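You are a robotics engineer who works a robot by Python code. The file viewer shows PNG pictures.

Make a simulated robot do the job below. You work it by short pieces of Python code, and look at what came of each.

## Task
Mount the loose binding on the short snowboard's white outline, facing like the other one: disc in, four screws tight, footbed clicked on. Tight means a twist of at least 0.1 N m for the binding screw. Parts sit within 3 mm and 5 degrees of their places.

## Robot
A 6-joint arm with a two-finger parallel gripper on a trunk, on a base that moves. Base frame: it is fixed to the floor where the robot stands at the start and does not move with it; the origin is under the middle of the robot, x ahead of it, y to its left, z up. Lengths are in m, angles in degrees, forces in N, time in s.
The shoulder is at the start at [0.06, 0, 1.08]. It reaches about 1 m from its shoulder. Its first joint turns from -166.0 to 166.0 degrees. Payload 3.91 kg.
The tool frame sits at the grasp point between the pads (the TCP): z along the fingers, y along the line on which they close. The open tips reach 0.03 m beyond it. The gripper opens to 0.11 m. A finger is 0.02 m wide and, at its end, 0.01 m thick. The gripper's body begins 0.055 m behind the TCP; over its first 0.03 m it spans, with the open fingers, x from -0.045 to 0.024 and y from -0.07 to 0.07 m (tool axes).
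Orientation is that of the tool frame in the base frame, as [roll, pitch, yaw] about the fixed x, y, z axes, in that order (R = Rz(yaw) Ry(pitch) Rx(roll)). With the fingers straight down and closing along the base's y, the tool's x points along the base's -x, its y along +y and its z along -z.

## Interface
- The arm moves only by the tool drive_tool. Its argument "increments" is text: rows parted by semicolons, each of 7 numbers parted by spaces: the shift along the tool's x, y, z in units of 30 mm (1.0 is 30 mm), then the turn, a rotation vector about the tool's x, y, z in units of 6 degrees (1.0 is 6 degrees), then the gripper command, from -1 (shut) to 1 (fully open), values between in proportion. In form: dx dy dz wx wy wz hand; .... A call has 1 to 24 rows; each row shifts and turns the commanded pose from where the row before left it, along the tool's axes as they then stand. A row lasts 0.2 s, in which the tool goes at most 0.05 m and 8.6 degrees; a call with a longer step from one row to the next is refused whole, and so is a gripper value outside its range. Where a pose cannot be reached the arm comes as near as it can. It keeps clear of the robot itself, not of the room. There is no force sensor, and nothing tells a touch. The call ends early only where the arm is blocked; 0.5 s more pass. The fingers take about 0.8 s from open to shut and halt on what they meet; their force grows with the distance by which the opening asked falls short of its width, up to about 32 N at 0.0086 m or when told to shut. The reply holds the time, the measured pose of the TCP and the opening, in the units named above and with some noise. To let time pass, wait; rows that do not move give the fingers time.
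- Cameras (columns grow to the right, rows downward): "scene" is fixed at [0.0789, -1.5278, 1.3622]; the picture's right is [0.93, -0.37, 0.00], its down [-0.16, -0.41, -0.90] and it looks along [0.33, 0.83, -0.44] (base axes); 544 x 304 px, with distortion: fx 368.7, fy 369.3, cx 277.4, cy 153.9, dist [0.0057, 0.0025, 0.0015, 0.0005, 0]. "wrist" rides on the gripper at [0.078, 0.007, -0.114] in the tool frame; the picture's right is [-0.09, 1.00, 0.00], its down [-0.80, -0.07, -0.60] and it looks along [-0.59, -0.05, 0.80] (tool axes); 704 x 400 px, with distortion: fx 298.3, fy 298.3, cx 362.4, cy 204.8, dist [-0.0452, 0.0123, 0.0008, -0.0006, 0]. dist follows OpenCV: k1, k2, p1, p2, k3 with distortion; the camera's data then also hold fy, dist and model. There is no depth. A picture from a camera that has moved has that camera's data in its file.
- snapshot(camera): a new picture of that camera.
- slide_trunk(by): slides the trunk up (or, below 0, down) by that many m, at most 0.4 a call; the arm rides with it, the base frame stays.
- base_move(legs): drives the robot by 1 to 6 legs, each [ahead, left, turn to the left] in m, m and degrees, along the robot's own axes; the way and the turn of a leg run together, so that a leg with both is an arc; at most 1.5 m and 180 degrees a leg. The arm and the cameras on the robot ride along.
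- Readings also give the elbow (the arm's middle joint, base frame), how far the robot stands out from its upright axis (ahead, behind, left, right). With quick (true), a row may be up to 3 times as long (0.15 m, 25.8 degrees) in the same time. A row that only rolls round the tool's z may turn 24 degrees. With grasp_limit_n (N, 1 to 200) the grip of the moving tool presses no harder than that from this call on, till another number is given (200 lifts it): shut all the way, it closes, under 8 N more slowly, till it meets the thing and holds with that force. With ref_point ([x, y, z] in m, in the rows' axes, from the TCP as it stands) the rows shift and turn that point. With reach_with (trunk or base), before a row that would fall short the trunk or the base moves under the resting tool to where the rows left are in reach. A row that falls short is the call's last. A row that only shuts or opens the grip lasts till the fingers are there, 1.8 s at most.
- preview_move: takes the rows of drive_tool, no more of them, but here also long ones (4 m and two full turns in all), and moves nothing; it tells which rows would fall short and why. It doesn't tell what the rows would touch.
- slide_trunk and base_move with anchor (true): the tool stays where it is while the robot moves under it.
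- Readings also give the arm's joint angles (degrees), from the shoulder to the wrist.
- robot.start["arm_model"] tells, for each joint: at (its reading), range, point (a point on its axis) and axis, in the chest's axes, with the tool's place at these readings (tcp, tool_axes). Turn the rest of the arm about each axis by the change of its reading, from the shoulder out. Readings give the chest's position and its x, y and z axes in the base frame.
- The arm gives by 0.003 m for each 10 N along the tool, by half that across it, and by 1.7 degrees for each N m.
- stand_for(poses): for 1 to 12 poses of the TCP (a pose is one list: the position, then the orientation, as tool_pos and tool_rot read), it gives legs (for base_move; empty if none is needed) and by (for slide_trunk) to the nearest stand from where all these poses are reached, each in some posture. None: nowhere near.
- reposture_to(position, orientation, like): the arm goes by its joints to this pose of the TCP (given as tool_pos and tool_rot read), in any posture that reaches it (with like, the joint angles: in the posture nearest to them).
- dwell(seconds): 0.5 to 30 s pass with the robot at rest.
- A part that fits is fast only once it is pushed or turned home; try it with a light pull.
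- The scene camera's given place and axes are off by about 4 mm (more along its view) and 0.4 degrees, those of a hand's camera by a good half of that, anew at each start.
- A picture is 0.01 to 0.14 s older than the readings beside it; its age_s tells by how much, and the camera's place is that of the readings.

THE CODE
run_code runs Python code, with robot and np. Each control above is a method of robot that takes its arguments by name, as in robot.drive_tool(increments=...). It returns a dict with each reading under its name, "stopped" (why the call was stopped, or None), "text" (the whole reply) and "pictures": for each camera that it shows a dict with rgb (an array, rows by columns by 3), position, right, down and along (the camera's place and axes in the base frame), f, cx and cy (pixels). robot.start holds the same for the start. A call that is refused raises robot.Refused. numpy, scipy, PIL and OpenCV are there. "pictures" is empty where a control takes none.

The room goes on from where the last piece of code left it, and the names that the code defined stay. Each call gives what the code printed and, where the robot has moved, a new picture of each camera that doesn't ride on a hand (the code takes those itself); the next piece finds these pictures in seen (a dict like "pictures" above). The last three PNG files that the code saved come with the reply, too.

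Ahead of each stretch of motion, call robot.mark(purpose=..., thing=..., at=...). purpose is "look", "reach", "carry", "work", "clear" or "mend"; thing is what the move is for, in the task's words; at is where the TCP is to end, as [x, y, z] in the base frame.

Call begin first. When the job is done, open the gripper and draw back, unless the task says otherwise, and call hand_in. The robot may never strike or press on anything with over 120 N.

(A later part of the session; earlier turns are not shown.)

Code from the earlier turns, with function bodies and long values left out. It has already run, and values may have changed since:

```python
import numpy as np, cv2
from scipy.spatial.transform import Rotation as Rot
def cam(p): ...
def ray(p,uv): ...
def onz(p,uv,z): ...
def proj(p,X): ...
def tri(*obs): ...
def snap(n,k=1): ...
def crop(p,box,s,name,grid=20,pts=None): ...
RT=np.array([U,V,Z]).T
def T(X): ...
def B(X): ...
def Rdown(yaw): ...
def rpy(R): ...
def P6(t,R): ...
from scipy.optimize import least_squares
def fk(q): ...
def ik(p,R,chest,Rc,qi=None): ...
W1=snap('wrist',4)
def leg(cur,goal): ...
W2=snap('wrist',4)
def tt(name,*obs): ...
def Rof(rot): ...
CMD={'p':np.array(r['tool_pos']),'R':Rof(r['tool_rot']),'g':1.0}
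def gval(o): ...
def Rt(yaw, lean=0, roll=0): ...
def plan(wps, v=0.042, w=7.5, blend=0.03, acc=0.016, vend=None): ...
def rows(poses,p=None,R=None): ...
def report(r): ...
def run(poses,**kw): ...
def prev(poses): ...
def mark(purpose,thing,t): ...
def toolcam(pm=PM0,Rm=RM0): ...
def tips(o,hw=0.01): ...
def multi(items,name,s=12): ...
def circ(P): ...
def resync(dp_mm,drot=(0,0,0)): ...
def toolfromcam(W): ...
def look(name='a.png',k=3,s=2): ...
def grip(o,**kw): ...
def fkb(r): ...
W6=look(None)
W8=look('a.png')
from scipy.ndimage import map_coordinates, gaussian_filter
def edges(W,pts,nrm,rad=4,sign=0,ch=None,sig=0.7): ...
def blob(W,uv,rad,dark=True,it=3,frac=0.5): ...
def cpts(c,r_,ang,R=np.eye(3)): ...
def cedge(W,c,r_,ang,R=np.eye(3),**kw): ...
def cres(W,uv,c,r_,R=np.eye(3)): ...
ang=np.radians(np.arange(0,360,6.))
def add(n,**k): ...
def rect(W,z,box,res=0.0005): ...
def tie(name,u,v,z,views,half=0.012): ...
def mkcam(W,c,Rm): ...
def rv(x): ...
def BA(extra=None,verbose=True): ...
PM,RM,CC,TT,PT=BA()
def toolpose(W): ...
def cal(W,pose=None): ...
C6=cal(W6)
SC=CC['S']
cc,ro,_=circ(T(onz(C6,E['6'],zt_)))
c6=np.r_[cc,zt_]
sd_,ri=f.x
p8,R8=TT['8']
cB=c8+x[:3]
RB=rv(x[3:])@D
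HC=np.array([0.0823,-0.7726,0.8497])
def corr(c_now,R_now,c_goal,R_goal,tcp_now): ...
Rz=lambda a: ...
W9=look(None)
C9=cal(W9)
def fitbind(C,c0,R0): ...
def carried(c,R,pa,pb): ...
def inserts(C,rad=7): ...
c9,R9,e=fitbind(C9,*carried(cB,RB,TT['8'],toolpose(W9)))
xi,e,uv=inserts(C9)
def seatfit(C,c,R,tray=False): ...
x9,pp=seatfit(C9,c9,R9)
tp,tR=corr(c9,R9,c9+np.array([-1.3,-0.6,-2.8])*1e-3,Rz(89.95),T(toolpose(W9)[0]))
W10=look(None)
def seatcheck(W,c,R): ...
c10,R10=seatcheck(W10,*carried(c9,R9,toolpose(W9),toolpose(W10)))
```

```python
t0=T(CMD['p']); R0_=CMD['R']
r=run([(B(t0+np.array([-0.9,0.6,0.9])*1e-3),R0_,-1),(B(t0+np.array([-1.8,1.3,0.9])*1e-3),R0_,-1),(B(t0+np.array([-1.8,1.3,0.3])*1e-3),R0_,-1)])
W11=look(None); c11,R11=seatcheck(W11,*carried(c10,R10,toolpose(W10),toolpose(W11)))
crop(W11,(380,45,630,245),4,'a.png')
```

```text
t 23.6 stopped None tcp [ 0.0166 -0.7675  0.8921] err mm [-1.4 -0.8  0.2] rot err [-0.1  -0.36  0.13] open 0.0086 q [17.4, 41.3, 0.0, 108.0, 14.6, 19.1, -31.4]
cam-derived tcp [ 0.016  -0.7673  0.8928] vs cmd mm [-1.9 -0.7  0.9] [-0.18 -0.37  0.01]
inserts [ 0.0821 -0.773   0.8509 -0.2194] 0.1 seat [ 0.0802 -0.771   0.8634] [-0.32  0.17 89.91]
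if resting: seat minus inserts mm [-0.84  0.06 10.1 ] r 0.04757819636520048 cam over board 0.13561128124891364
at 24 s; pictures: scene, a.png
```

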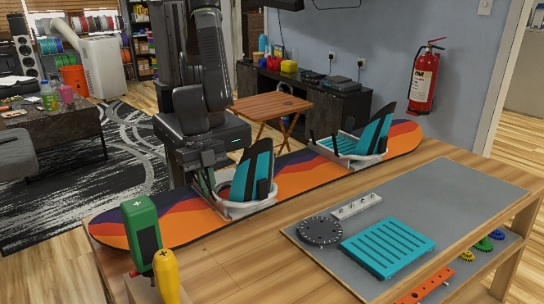

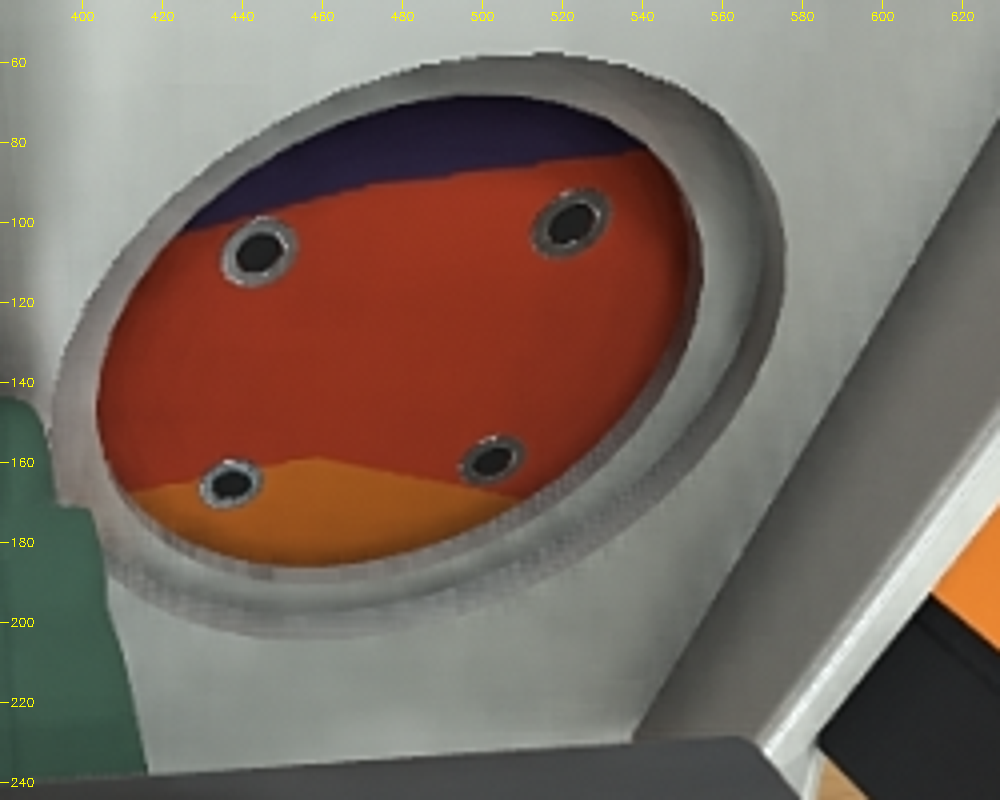

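```python
t0=T(CMD['p'])
r=run([(B(t0+np.array([0.8,-0.1,0.1])*1e-3),R0_,-1),(B(t0+np.array([0.8,-0.1,-0.4])*1e-3),R0_,-1)])
W12=look(None); c12,R12=seatcheck(W12,*carried(c11,R11,toolpose(W11),toolpose(W12)))
```

```text
t 24.0 stopped None tcp [ 0.0178 -0.7667  0.8921] err mm [-1.   0.1  0.6] rot err [-0.1  -0.36  0.13] open 0.0086 q [17.3, 41.3, 0.0, 108.1, 14.6, 18.9, -31.3]
cam-derived tcp [ 0.0171 -0.7665  0.8925] vs cmd mm [-1.7  0.3  1. ] [-0.23 -0.37  0.12]
inserts [ 0.0825 -0.7724  0.8508 -0.1322] 0.09 seat [ 0.0813 -0.7701  0.8632] [-0.31  0.13 89.96]
if resting: seat minus inserts mm [-0.12  0.3  10.1 ] r 0.047569123325369916 cam over board 0.13554645166463108
at 24 s; pictures: scene
```

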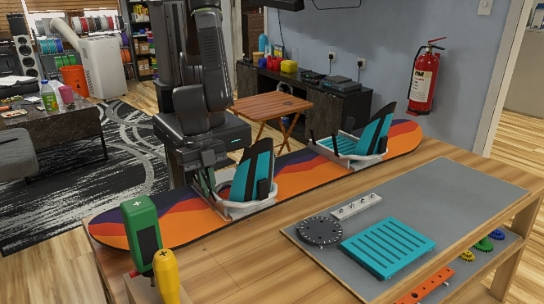

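```python
mark('clear','loose binding',[0.03,-0.765,1.01])
r=grip(0.036)
W13=look(None); c13,R13=seatcheck(W13,c12,R12)
r=run(plan([([0.019,-0.766,0.96],Rt(-90,11),0.04),([0.035,-0.775,1.02],Rt(-98,6),0.06)],acc=0.014))
W14=look('a.png')
```

```text
t 24.8 stopped None tcp [ 0.0174 -0.7661  0.891 ] err mm [-1.3  0.7 -0.5] rot err [-0.1  -0.36  0.23] open 0.0357 q [17.1, 41.4, 0.0, 108.1, 14.4, 18.8, -31.0]
cam-derived tcp [ 0.0182 -0.7669  0.8913] vs cmd mm [-0.5 -0.1 -0.2] [-0.24 -0.39  0.18]
inserts [ 0.082  -0.7715  0.8506 -0.1677] 0.05 seat [ 0.0813 -0.7696  0.8625] [-0.05  0.05 89.96]
if resting: seat minus inserts mm [ 0.1   0.33 10.1 ] r 0.04740834909288469 cam over board 0.13462572481183943
t 26.6 stopped None tcp [ 0.0344 -0.7735  1.0189] err mm [-0.6  1.5 -1.1] rot err [ 0.27 -0.24  0.12] open 0.0598 q [12.6, 26.0, 0.0, 102.4, 1.2, 45.8, -6.9]
cam-derived tcp [ 0.0343 -0.7746  1.0211] vs cmd mm [-0.7  0.4  1.1] [ 0.05 -0.29  0.18]
at 27 s; pictures: scene, a.png
```

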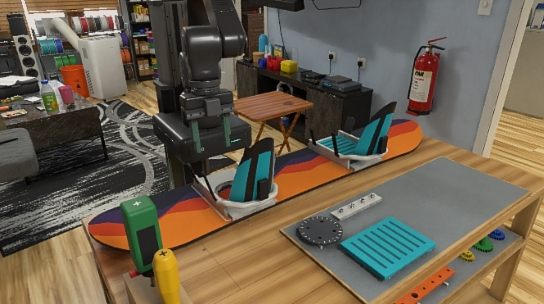

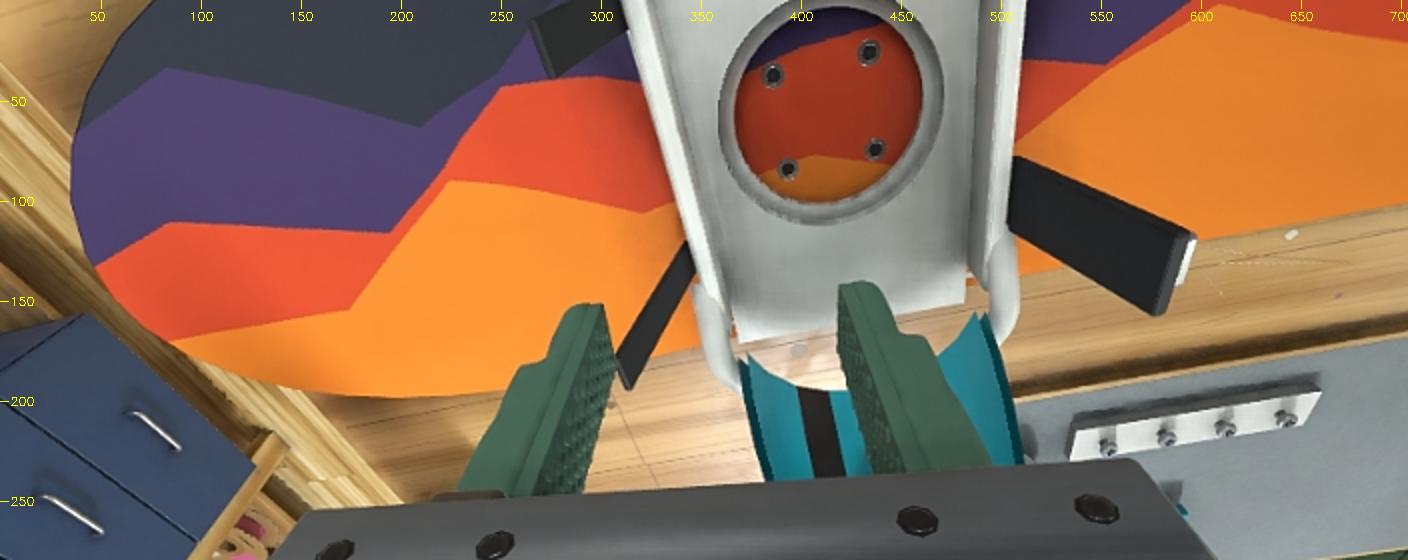

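```python
RS=0.0474
def seatpos(C,ctr,mask=None,rad=3,sign=1,show=None):
    c=np.array(ctr,float)
    for it in range(3):
        uv,st=cedge(C,c,RS,ang,rad=rad if it==0 else 2,sign=sign); m=(st>3)&(uv[:,1]>2)
        if mask is not None: m&=mask(uv)
        f=least_squares(lambda x:cres(C,uv[m],np.r_[x[:2],c[2]],RS),c[:2],loss='cauchy',f_scale=1.5e-4,x_scale=1e-3); c=np.r_[f.x,c[2]]
    return c,np.median(np.abs(f.fun)),uv[m]
C14=cal(W14); xi,e,uv=inserts(C14,4.5); cs_,e2,_=seatpos(C14,xi[:3]+[0,0,.01]); print(xi,e,(cs_-xi[:3])*1e3,e2)
DC=np.array([0.1492,-1.0338,0.8653]); YD=-128
mark('reach','disc',[DC[0],DC[1],0.892])
r=run(plan([([0.07,-0.85,1.125],Rt(-106),0.085),([0.152,-1.03,1.125],Rt(-124),0.105),([DC[0],DC[1],0.93],Rt(YD),0.106)],blend=0.04))
W15=look('a.png')
```

```text
[ 0.0829 -0.7718  0.8503 -0.2449] 0.041729303615668054 [ 0.13    0.3356 10.    ] 7.969099307947314e-05
t 31.0 stopped None tcp [ 0.1459 -1.0359  0.9276] err mm [-3.3 -2.1 -2.4] rot err [ 0.05 -0.42 -0.  ] open 0.1059 q [-2.7, 59.7, 0.0, 56.8, 0.5, 63.4, 38.9]
cam-derived tcp [ 0.1465 -1.0366  0.9263] vs cmd mm [-2.7 -2.8 -3.7] [ 0.05 -0.43  0.15]
at 31 s; pictures: scene, a.png
```

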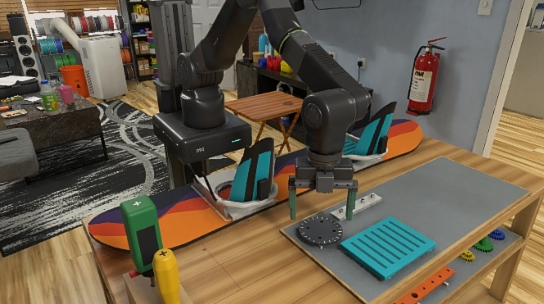

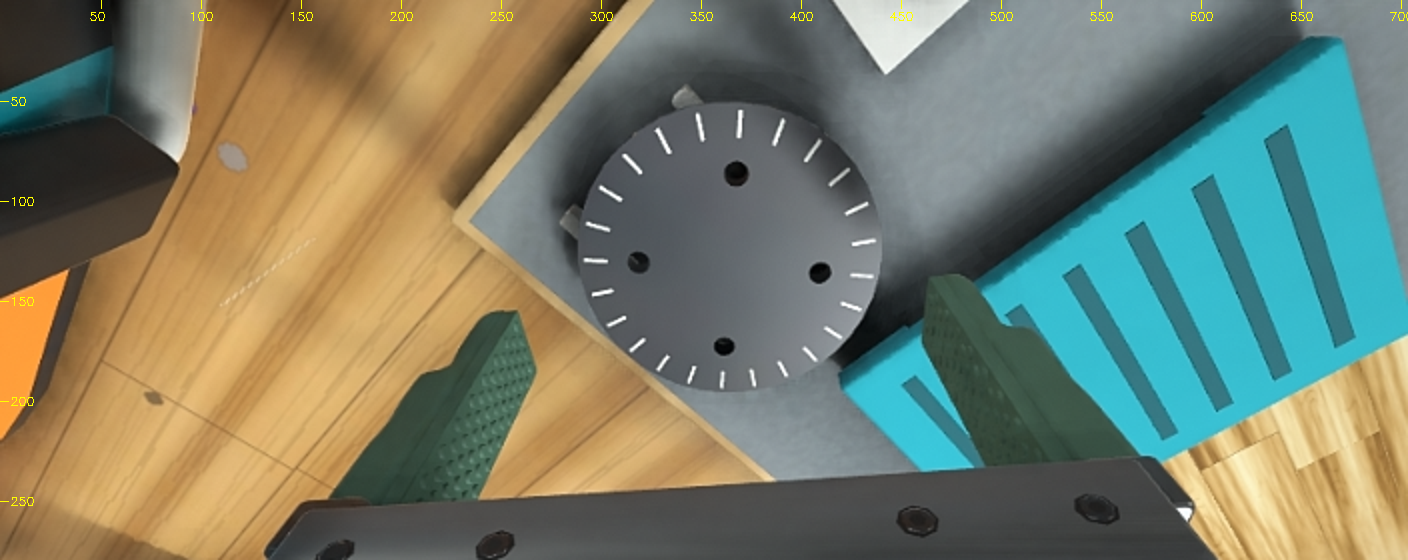

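```python
SQ=np.array([[-.02,.02,0],[.02,.02,0],[.02,-.02,0],[-.02,-.02,0]]); a24=np.radians(np.arange(0,360,15.))
def discfit(C,c,yaw,which=(0,1,2,3),R0=np.eye(3),rh=0.0034,init=True,fixz=False):
    x=np.r_[c,yaw,rh]; which=list(which)
    if init:
        uv=np.array([blob(C,a,8,frac=.35) for a in proj(C,B(c+SQ[which]@(R0@Rz(yaw)).T))])
        x[:4]=least_squares(lambda y:np.r_[(proj(C,B(y[:3]+SQ[which]@(R0@Rz(y[3])).T))-uv).ravel(),(y[2]-c[2])*(1e5 if fixz else 0)],x[:4],x_scale=[1e-3]*3+[1]).x
    for it in range(3):
        UV=[]
        for i in which:
            uv,st=cedge(C,x[:3]+R0@Rz(x[3])@SQ[i],x[4],a24,R0,rad=1.5,sign=1,sig=.5); UV.append(uv[st>3])
        f=least_squares(lambda y:np.concatenate([cres(C,u_,y[:3]+R0@Rz(y[3])@SQ[i],y[4],R0) for i,u_ in zip(which,UV)]+[[(y[2]-c[2])*(10 if fixz else 0)]]),x,loss='soft_l1',f_scale=1e-4,x_scale=[1e-3]*3+[1,1e-3]); x=f.x
    return x,np.std(f.fun),np.concatenate(UV)
C15=cal(W15); xd,e,pp=discfit(C15,DC,-1.4); print(xd,e)
uv,st=cedge(C15,xd[:3],0.046,ang,rad=3,ch='rgb'); print(circ(T(onz(C15,uv[st>6],xd[2]))))
p15,R15=toolpose(W15); print('disc rel tcp',xd[:3]-T(p15))
crop(W15,(265,35,465,205),6,'a.png',10,np.r_[pp,uv[st>6]]); crop(W15,(410,0,704,240),5,'b.png',20)
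print(T(onz(C15,[(420,191),(669,19)],0.867)))
```

```text
[ 0.1508 -1.0346  0.8659 -1.5438  0.0034] 5.9996711519787803e-05
(array([ 0.1508, -1.0347]), 0.0467, 0.00074)
disc rel tcp [ 0.0047  0.0016 -0.061 ]
[[ 0.1507 -1.0923  0.867 ]
 [ 0.3093 -1.0948  0.867 ]]
at 31 s; pictures: a.png, b.png
```

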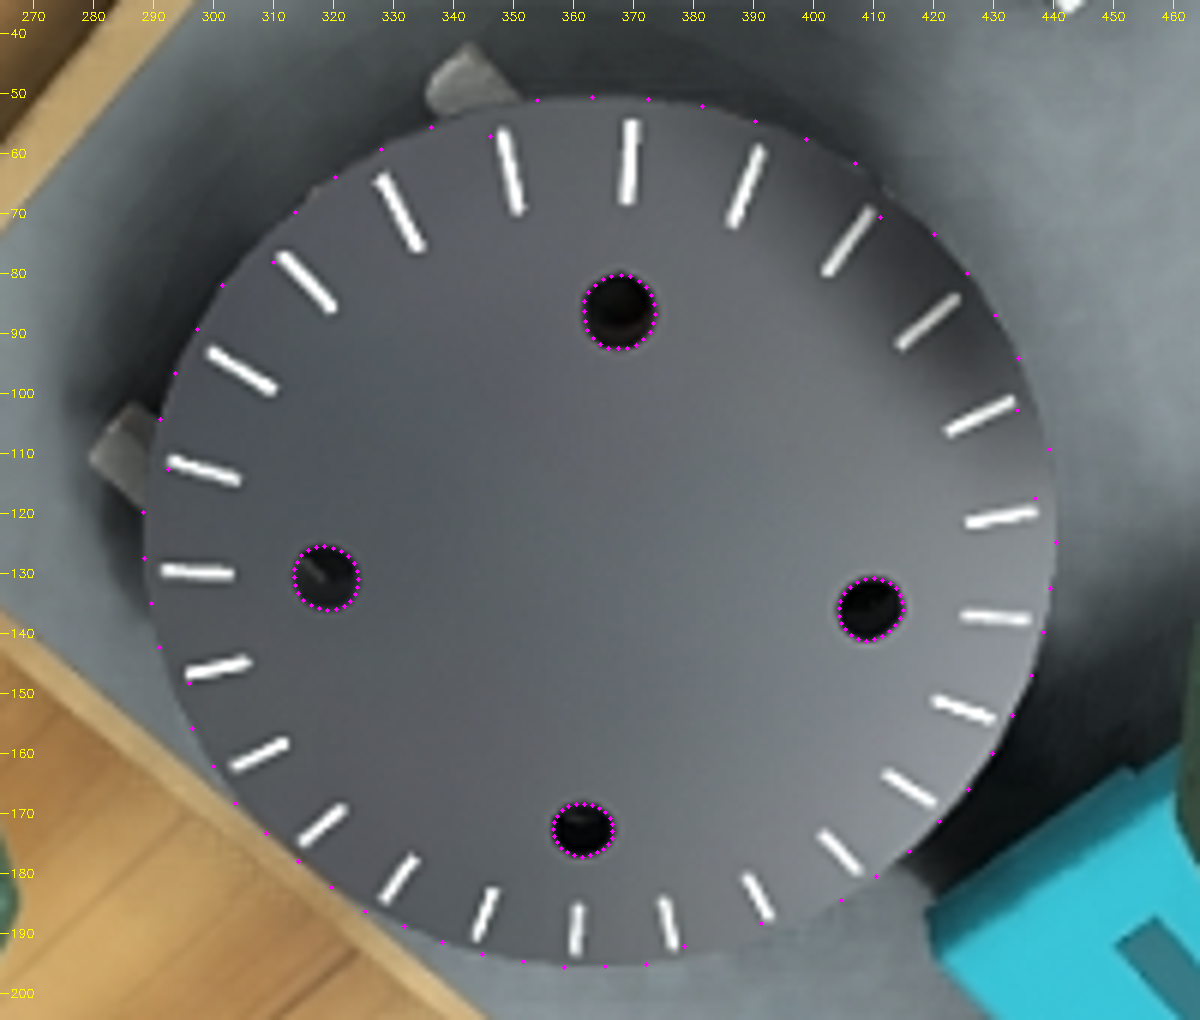

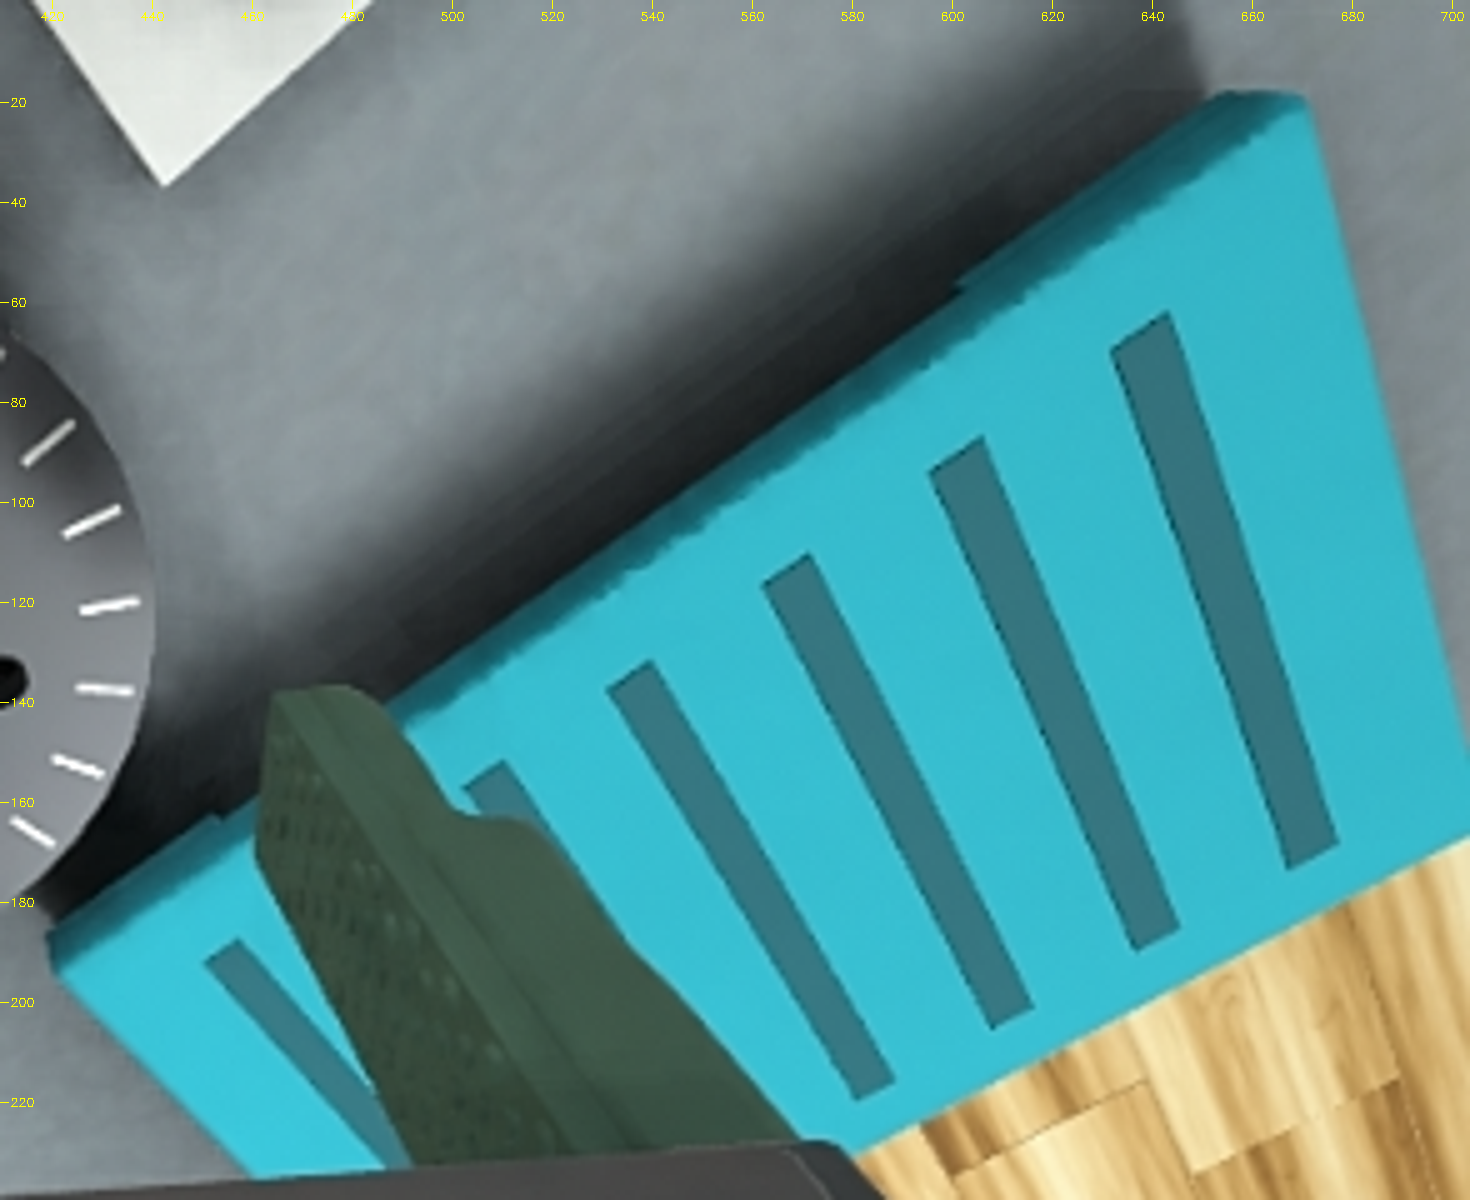

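```python
def rel(W,goal_p,goal_R):
    p,R=toolpose(W); return T(CMD['p'])+(np.array(goal_p)-T(p)), goal_R@R.T@CMD['R']
tp,tR=rel(W15,xd[:3]+[0,0,0.026],Rt(YD))
r=run(plan([(tp+[0,0,.012],tR,0.103),(tp,tR,0.102)],v=0.015,acc=0.007,vend=0.005,blend=0.006))
W16=look('a.png'); C16=cal(W16); xd,e,pp=discfit(C16,xd[:3],xd[3]); p16,R16=toolpose(W16); print(xd,e,'disc in tool',R16.T@(B(xd[:3])-p16))
```

```text
t 32.4 stopped None tcp [ 0.1512 -1.0323  0.8956] err mm [-2.6 -0.2  0.6] rot err [ 0.09 -0.21  0.17] open 0.1028 q [-3.4, 61.9, 0.0, 58.4, -0.3, 59.6, 40.0]
cam-derived tcp [ 0.1511 -1.0321  0.8951] vs cmd mm [-2.8  0.1  0.1] [ 0.02 -0.2   0.27]
[ 0.1506 -1.0339  0.8665 -1.4757  0.0034] 6.700748714865136e-05 disc in tool [-0.0016  0.0007  0.0289]
at 32 s; pictures: scene, a.png
```

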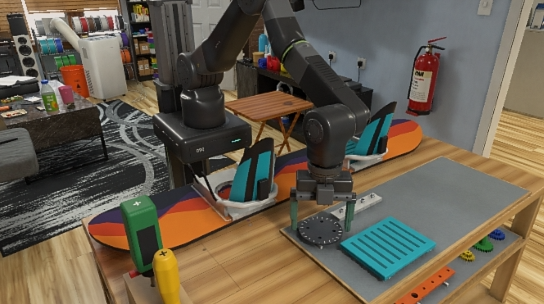

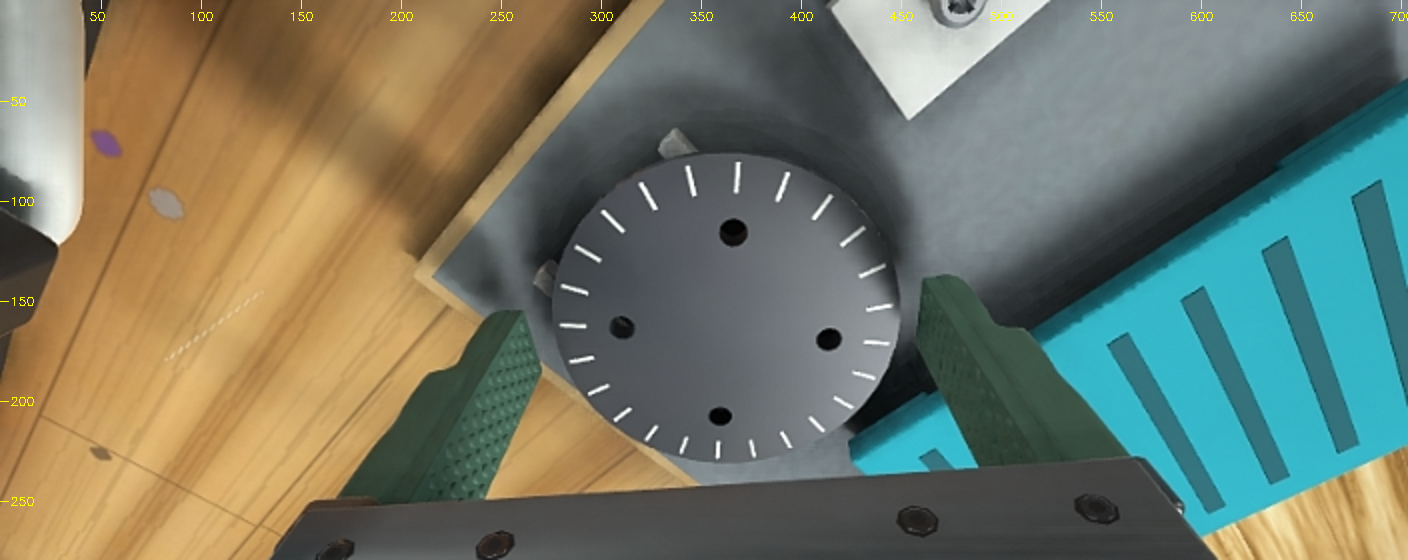

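```python
tp,tR=rel(W16,xd[:3]+[0,0,0.0258],Rt(YD))
r=run(plan([(tp,tR)],v=0.002,acc=0.002))
W17=look(None); C17=cal(W17); xd,e,pp=discfit(C17,xd[:3],xd[3]); p17,R17=toolpose(W17); d=R17.T@(B(xd[:3])-p17); print(xd,e,'disc in tool',d)
if 0.0248<d[2]<0.0272:
    r=grip(0,grasp_limit_n=20)
    W18=look('a.png'); C18=cal(W18); xd,e,pp=discfit(C18,xd[:3],xd[3]); p18,R18=toolpose(W18); print(xd,e,'disc in tool',R18.T@(B(xd[:3])-p18))
```

```text
t 33.5 stopped None tcp [ 0.1505 -1.0361  0.8926] err mm [-2.8 -2.2  0.7] rot err [ 0.24  0.03 -0.08] open 0.1028 q [-3.5, 62.5, 0.0, 57.7, -0.3, 59.7, 40.5]
cam-derived tcp [ 0.1521 -1.0347  0.8927] vs cmd mm [-1.3 -0.9  0.8] [ 0.06  0.01 -0.17]
[ 0.1499 -1.0343  0.8668 -1.4753  0.0034] 6.057959632401601e-05 disc in tool [ 0.     -0.0016  0.0259]
t 34.4 stopped None tcp [ 0.1513 -1.0342  0.8917] err mm [-2.1 -0.3 -0.2] rot err [-0.23 -0.24 -0.18] open 0.0917 q [-3.4, 62.4, 0.0, 58.0, 0.1, 59.4, 40.2]
cam-derived tcp [ 0.1518 -1.0339  0.8928] vs cmd mm [-1.5  0.   0.9] [-0.19 -0.33 -0.18]
[ 0.1501 -1.0361  0.8661 -4.5147  0.0034] 5.097024974052061e-05 disc in tool [-0.0024  0.0001  0.0261]
at 34 s; pictures: scene, a.png
```

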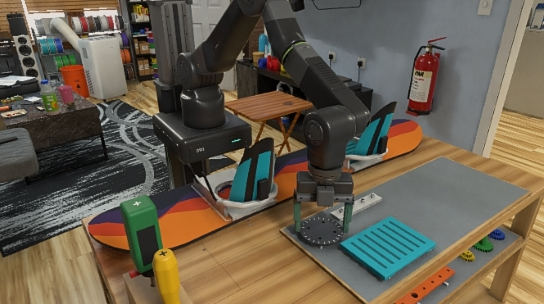

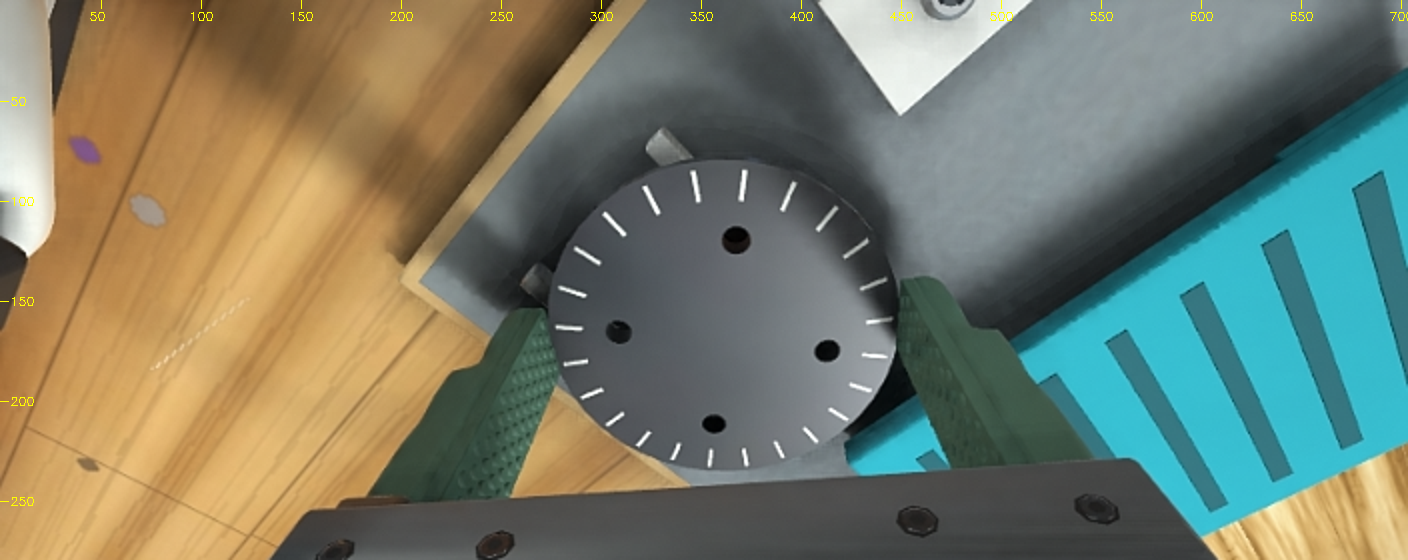

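```python
def discpose(C,c,R0):
    x=np.zeros(6)
    for it in range(3):
        cc=c+x[:3]; R=rv(x[3:])@R0; UV=[]
        for i in range(4):
            uv,st=cedge(C,cc+R@SQ[i],0.0034,a24,R,rad=2.5 if it==0 else 1.5,sign=1,sig=.5); UV.append(uv[st>3])
        f=least_squares(lambda y:np.concatenate([cres(C,UV[i],c+y[:3]+rv(y[3:])@R0@SQ[i],0.0034,rv(y[3:])@R0) for i in range(4)]),x,loss='soft_l1',f_scale=1e-4,x_scale=[1e-3]*3+[1e-2]*3); x=f.x
    return c+x[:3],rv(x[3:])@R0,np.std(f.fun)
mark('carry','disc',[HC[0],HC[1],0.888])
r=run(plan([(T(CMD['p'])+[0,0,.045],CMD['R'])],v=0.02,acc=0.008))
W19=look('a.png'); cD,RD,e=discpose(cal(W19),*carried(xd[:3],Rz(xd[3]),toolpose(W18),toolpose(W19))); p19,R19=toolpose(W19)
print(cD,Rot.from_matrix(RD).as_euler('xyz',degrees=True),e,R19.T@(B(cD)-p19))
```

```text
t 35.9 stopped None tcp [ 0.1508 -1.0344  0.9384] err mm [-2.5 -0.5  1.5] rot err [-0.15 -0.3  -0.18] open 0.0916 q [-3.3, 58.7, 0.0, 57.2, 0.2, 63.9, 40.2]
cam-derived tcp [ 0.1514 -1.0344  0.9377] vs cmd mm [-1.9 -0.5  0.8] [-0.08 -0.32 -0.17]
[ 0.1497 -1.0365  0.912 ] [ 0.1671  0.0604 -4.5061] 0.00029384963656532817 [-0.0025  0.0001  0.0261]
at 36 s; pictures: scene, a.png
```

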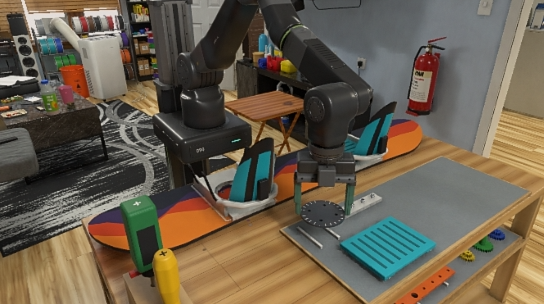

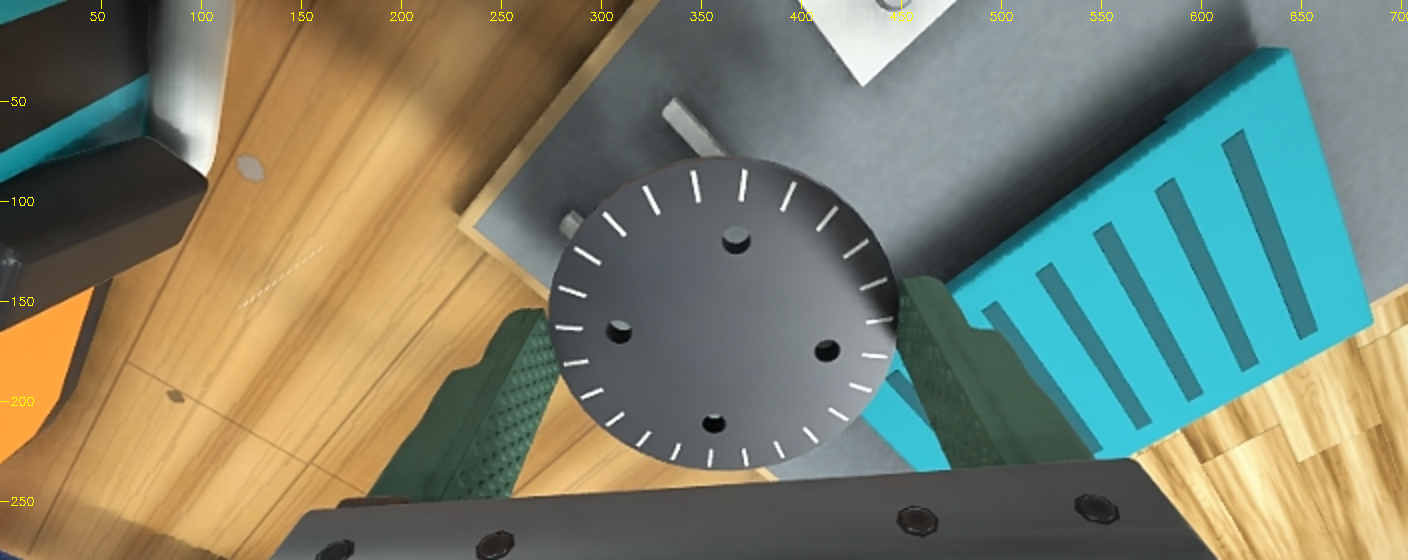

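```python
TC=toolcam(PM,RM); o,v=ray(TC,[(429.8,140.7),(445,139.5),(452,145),(459,160),(461,165),(468,166),(474,168),(483,185),(495,203),(513,231)])
print(((o+v*((0.0103-o[0])/v[:,0])[:,None])-[0,.035,0])*1e3)
HC=np.array([0.0823,-0.7722,0.8503]); SEAT=HC+[0.0001,0.0003,0.010]
tp,tR=corr(cD,RD,SEAT+[0,0,0.022],Rz(-0.18),T(p19)); print(tp)
t0=T(CMD['p'])
ps=plan([([t0[0],t0[1],1.13],CMD['R']),([0.10,-0.84,1.135],tR),([tp[0],tp[1]+.003,1.06],tR),(tp,tR)],v=0.04,blend=0.04,acc=0.012,vend=0.005); print(len(ps))
r=run(ps)
W20=look('a.png')
```

```text
[[ 10.3      1.6851  29.2328]
 [ 10.3      9.5442  29.2826]
 [ 10.3     11.4578  22.3265]
 [ 10.3     10.7972   6.5595]
 [ 10.3     10.4633   1.9124]
 [ 10.3     13.1791   0.5975]
 [ 10.3     15.1806  -1.4783]
 [ 10.3     14.6476 -15.0686]
 [ 10.3     15.0535 -27.2609]
 [ 10.3     15.3963 -42.6656]]
[ 0.0858 -0.7691  0.9073]
22
t 40.6 stopped None tcp [ 0.0819 -0.768   0.9051] err mm [-3.9  1.2 -2.2] rot err [ 0.29 -0.42 -0.  ] open 0.0916 q [5.4, 40.1, 0.0, 107.0, 0.3, 32.8, 26.7]
cam-derived tcp [ 0.0836 -0.7699  0.9059] vs cmd mm [-2.2 -0.8 -1.4] [ 0.1  -0.21  0.05]
at 41 s; pictures: scene, a.png
```

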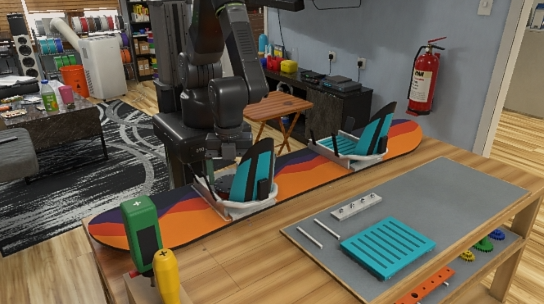

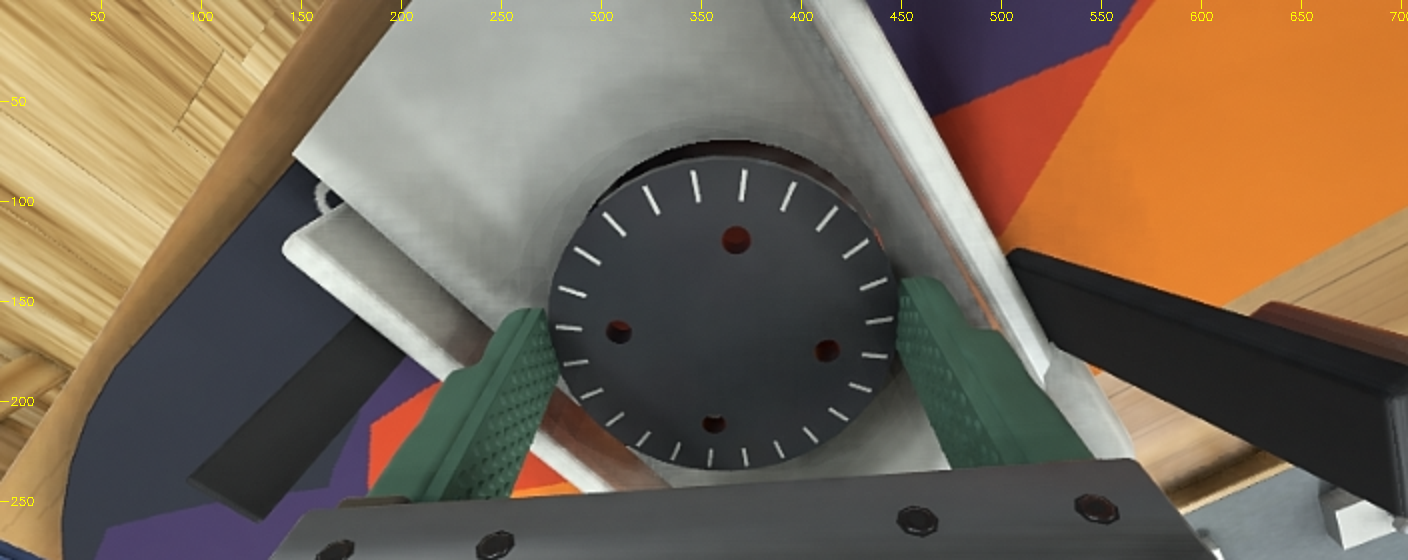

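```python
ku=np.array([230,315,400,480,565,648,730,813,897,980,1063,1147,1230])*.0005-.25+0.001
PV={'o':[245,203,235,275,270,260,290,298,245,212,246,275,262],'r':[237,190,141,152,186,172,168,212,240,190,152,175,186],'p':[110,153,132,88,97,109,83,70,122,161,135,101,114]}
SEG=[]
for k,vs in PV.items():
    vs=-0.66-np.array(vs)*.0005+0.0005
    for i in range(1,len(ku)-1): SEG.append(dict(k=k,u0=ku[i],u1=ku[i+1],v=np.array([vs[i],vs[i+1]]),n=0))
def cls(c):
    r_,g_,b_=c[...,0]+1.,c[...,1]+1.,c[...,2]+1.; out=np.full(r_.shape,'x')
    out[(r_>1.6*b_)&(g_>0.44*r_)&(g_<0.72*r_)&(b_<0.33*r_)&(r_>60)]='o'; out[(g_<0.43*r_)&(b_<0.36*r_)&(r_>50)]='r'
    out[(b_>1.15*r_)&(r_>1.07*g_)&(b_>1.35*g_)]='p'; out[(b_>1.08*r_)&(g_>=0.98*r_)&(b_>1.05*g_)&(b_<110)&(b_<1.45*g_)]='d'; return out
UP={'o':'r','r':'p','p':'d'}
def segedges(C,rad=4):
    out={}; im=cv2.GaussianBlur(C['rgb'].astype(np.float32),(0,0),0.7); c,R,K,d=cam(C)
    for j,s in enumerate(SEG):
        t=np.linspace(.12,.88,12); X=np.c_[s['u0']+t*(s['u1']-s['u0']),s['v'][0]+t*(s['v'][1]-s['v'][0]),np.full(12,HC[2])]
        Y=(B(X)-c)@R.T; ok=(Y[:,2]>.02)&(np.hypot(Y[:,0],Y[:,1])<1.5*Y[:,2])
        a=proj(C,B(X)); tg=np.gradient(a,axis=0); tg/=np.linalg.norm(tg,axis=1)[:,None]; n=np.c_[tg[:,1],-tg[:,0]]; n*=np.sign(((proj(C,B(X+[0,.001,0]))-a)*n).sum(1))[:,None]
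        ok&=(a[:,0]>8)&(a[:,0]<695)&(a[:,1]>8)&(a[:,1]<391); pts=[]
        for p,nn in zip(a[ok],n[ok]):
            tt_=np.arange(-rad-2,rad+2.01,.25); pr=np.stack([map_coordinates(im[...,k],[p[1]+tt_*nn[1],p[0]+tt_*nn[0]],order=1) for k in range(3)],1)
            A,Bc=pr[:4].mean(0),pr[-4:].mean(0)
            if cls(A[None])[0]!=s['k'] or cls(Bc[None])[0]!=UP[s['k']]: continue
            w=(pr-A)@(Bc-A)/((Bc-A)@(Bc-A)); resid=np.linalg.norm(pr-A-np.outer(w,Bc-A),axis=1).max()
            if resid>0.25*np.linalg.norm(Bc-A)+3: continue
            i=np.argmax(w>.5); pts.append(p+nn*(tt_[i-1]+.25*(.5-w[i-1])/(w[i]-w[i-1])))
        if len(pts)>=3: out[j]=np.array(pts)
    return out
def segres(C,j,uv,v=None):
    s=SEG[j]; v=s['v'] if v is None else v; X=T(onz(C,uv,HC[2])); m=(v[1]-v[0])/(s['u1']-s['u0'])
    return (X[:,1]-v[0]-m*(X[:,0]-s['u0']))/np.hypot(1,m)*298/np.linalg.norm(B(X)-C['position'],axis=1)
MAPV=[(W8,toolpose(W8),7),(W9,toolpose(W9),7),(W13,toolpose(W13),7),(W14,toolpose(W14),4.5),(W1,TT['1'],3.2),(W2,TT['2'],3.2)]
poses=[m[1] for m in MAPV]; INS=HC+SQ@Rz(-0.18).T
IOB=[np.array([blob(W,a,rd) if 3<a[1] else [np.nan]*2 for a in proj(cal(W,ps_),B(INS))]) for W,ps_,rd in MAPV]
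for it in range(2):
    EO=[segedges(cal(m[0],p_),4 if it==0 else 2) for m,p_ in zip(MAPV,poses)]; js=sorted({j for e in EO for j in e}); V0=np.array([SEG[j]['v'] for j in js])
    def rs(x):
        o=[x[36:]/.002]; Vv=V0+x[36:].reshape(-1,2)
        for i,m in enumerate(MAPV):
            d=x[6*i:6*i+6]; C=cal(m[0],(m[1][0]+d[:3],rv(d[3:])@m[1][1])); o+=[d[:3]/.0007,d[3:]/.0012,np.nan_to_num(proj(C,B(INS))-IOB[i]).ravel()/.1]
            o+=[segres(C,j,uv,Vv[js.index(j)])/.4 for j,uv in EO[i].items()]
        return np.concatenate(o)
    f=least_squares(rs,np.zeros(36+2*len(js)),x_scale=1e-3,loss='soft_l1')
    poses=[(m[1][0]+f.x[6*i:6*i+3],rv(f.x[6*i+3:6*i+6])@m[1][1]) for i,m in enumerate(MAPV)]
    for n_,j in enumerate(js): SEG[j]['v']=V0[n_]+f.x[36+2*n_:38+2*n_]; SEG[j]['n']=sum(len(e.get(j,[])) for e in EO)
    print(f.cost,len(f.fun),np.median(np.abs(f.fun)))
print(np.c_[f.x[:36].reshape(6,6)[:,:3]*1e3,np.degrees(f.x[:36].reshape(6,6)[:,3:])]); print([s['n'] for s in SEG])
def locate(W,extra=None,verbose=True):
    p0,R0=toolpose(W); x=np.zeros(6)
    for it in range(2):
        e={j:uv for j,uv in segedges(cal(W,(p0+x[:3],rv(x[3:])@R0)),4 if it==0 else 2).items() if SEG[j]['n']>=8 and SEG[j]['u0']>-0.1}
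        def rs(d):
            C=cal(W,(p0+d[:3],rv(d[3:])@R0)); return np.concatenate([d[:3]/.0007,d[3:]/.0012]+[segres(C,j,uv)/.6 for j,uv in e.items()]+([extra(C)] if extra else []))
        f=least_squares(rs,x,x_scale=1e-3,loss='soft_l1'); x=f.x
    sd=np.sqrt(np.diag(np.linalg.inv(f.jac.T@f.jac)))
    if verbose: print('locate: segs',len(e),'shift',(T(x[:3])*1e3).round(2),T(np.degrees(x[3:])).round(2),'sd',(sd[:3]*1e3).round(2),'res',np.median(np.abs(f.fun)).round(2))
    return p0+x[:3],rv(x[3:])@R0
P20=locate(W20); C20=cal(W20,P20)
cD,RD,e=discpose(C20,*carried(cD,RD,toolpose(W19),P20)); print(cD,Rot.from_matrix(RD).as_euler('xyz',degrees=True),e,P20[1].T@(B(cD)-P20[0]))
cs_,e,uv=seatpos(C20,SEAT,lambda uv:(uv[:,1]<105)); print('seat',cs_,e,len(uv),'disc-seat',(cD-cs_)*1e3)
```

```text
80.22889308843429 871 0.19474925337993906
85.38457952378727 925 0.1528375010171269
[[ 0.056  -0.0803  0.1967 -0.0641  0.0541  0.0104]
 [ 0.441  -0.2016  0.669   0.0048 -0.0115  0.0578]
 [ 0.4186 -0.493  -0.1667 -0.041   0.0173 -0.0155]
 [-0.3657 -0.5107 -0.4555 -0.0158  0.0041 -0.0691]
 [ 0.014   0.2271  0.2633  0.0139  0.0434  0.0056]
 [-0.0768  0.335  -0.1949  0.0155 -0.0124 -0.0028]]
[55, 50, 25, 32, 45, 21, 34, 9, 18, 34, 24, 55, 38, 12, 11, 38, 10, 32, 6, 12, 12, 12, 48, 41, 9, 10, 12, 11, 12, 12, 11, 12, 12]
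locate: segs 5 shift [ 0.19 -0.18 -0.09] [-0.    0.    0.03] sd [0.22 0.12 0.25] res 0.12
[ 0.0818 -0.7712  0.8793] [0.0492 0.079  0.0498] 0.00021986424581604388 [-0.0025  0.0001  0.0261]
seat [ 0.0824 -0.772   0.8603] 5.625377178044427e-05 18 disc-seat [-0.6332  0.7149 18.9849]
at 41 s; pictures: none, as the robot has not moved
```

```python
def discstep(h,v=0.004):
    global cD,RD,PP,WW
    tp,tR=corr(cD,RD,np.r_[HC[:2]+[0.00005,0.00015],SEAT[2]+h],Rz(-0.18),T(PP[0]))
    r=run(plan([(tp,tR)],v=v,acc=0.002,vend=0.0015))
    WW=look(None); P=locate(WW); C=cal(WW,P); cD,RD,e=discpose(C,*carried(cD,RD,PP,P)); PP=P
    print('disc - inserts mm',((cD-HC)*1e3).round(2),Rot.from_matrix(RD).as_euler('xyz',degrees=True).round(2),'in tool',P[1].T@(B(cD)-P[0]))
    crop(WW,(240,50,490,245),5,'a.png')
PP=P20
discstep(0.0078)
```

```text
t 42.1 stopped None tcp [ 0.0848 -0.7687  0.8982] err mm [-1.6  1.2  2.1] rot err [ 0.34 -0.34  0.23] open 0.0916 q [5.3, 41.3, 0.0, 107.2, 0.4, 31.4, 26.8]
cam-derived tcp [ 0.0846 -0.7686  0.896 ] vs cmd mm [-1.8  1.3 -0. ] [ 0.22 -0.21  0.27]
locate: segs 5 shift [-0.99  0.1  -0.85] [0.   0.02 0.03] sd [0.23 0.11 0.25] res 0.13
disc - inserts mm [ 0.22  1.52 19.82] [ 0.08 -0.05  0.1 ] in tool [-0.0025  0.0001  0.0261]
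at 42 s; pictures: scene, a.png
```

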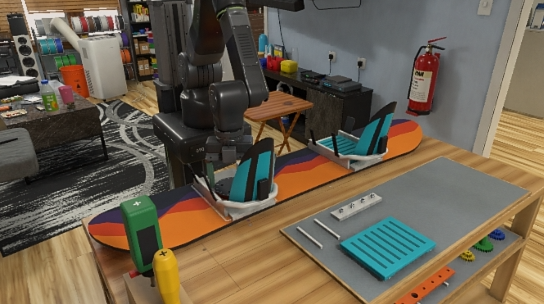

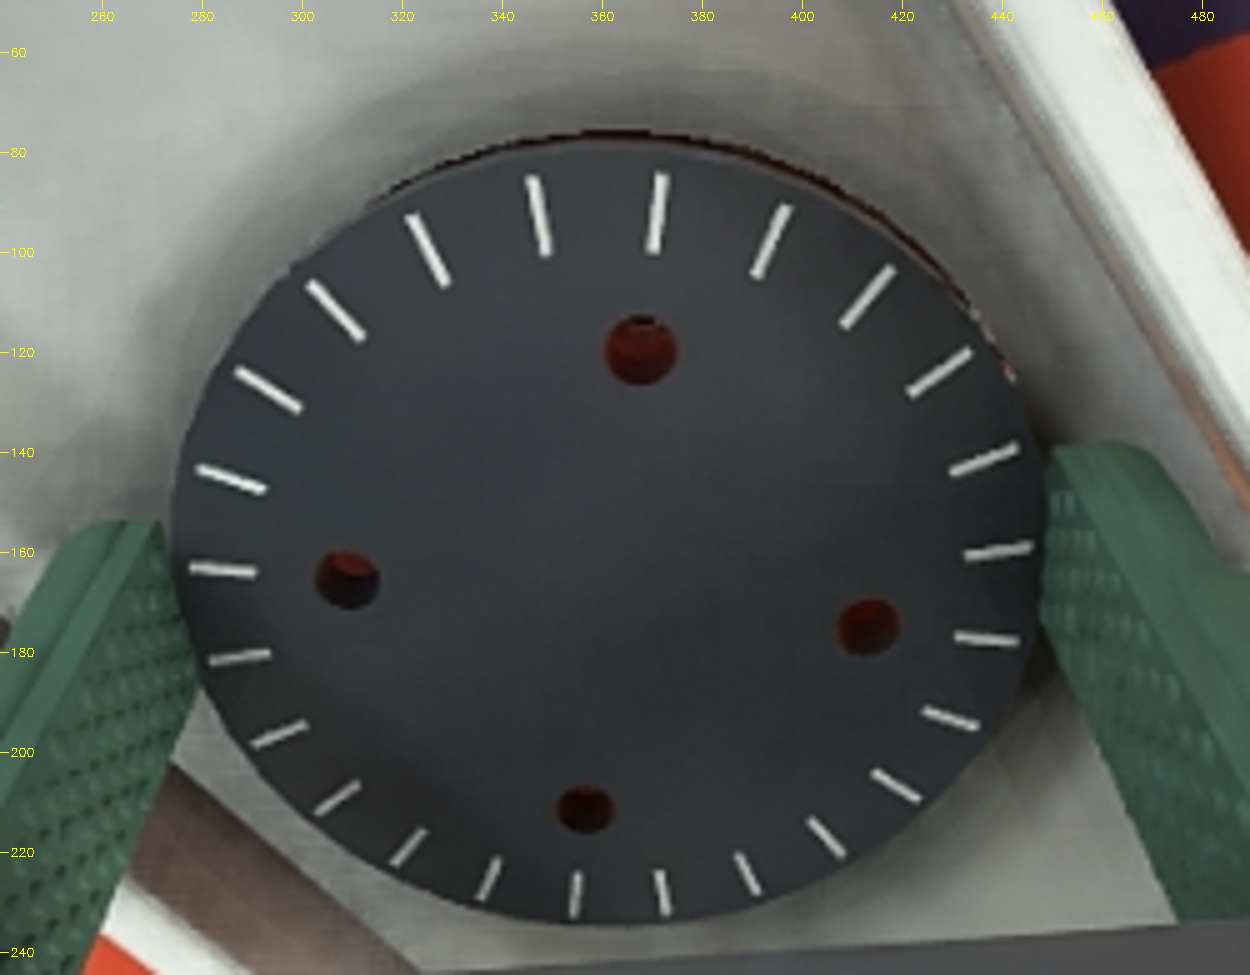

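```python
def hold(ps,n=2): return ps+[ps[-1]]*n
discstep(0.0072)
```

```text
t 43.0 stopped None tcp [ 0.0847 -0.7711  0.894 ] err mm [-1.5  0.2  0.6] rot err [ 0.34 -0.34  0.  ] open 0.0916 q [5.1, 41.9, 0.0, 106.8, 0.3, 31.2, 27.5]
cam-derived tcp [ 0.0851 -0.7713  0.8932] vs cmd mm [-1.1 -0.1 -0.2] [ 0.43 -0.25  0.07]
locate: segs 5 shift [ 0.01  0.08 -0.36] [0.   0.   0.02] sd [0.21 0.11 0.24] res 0.15
disc - inserts mm [ 1.45 -1.   16.87] [ 0.13 -0.01 -0.41] in tool [-0.0024  0.0001  0.0261]
at 43 s; pictures: scene, a.png
```

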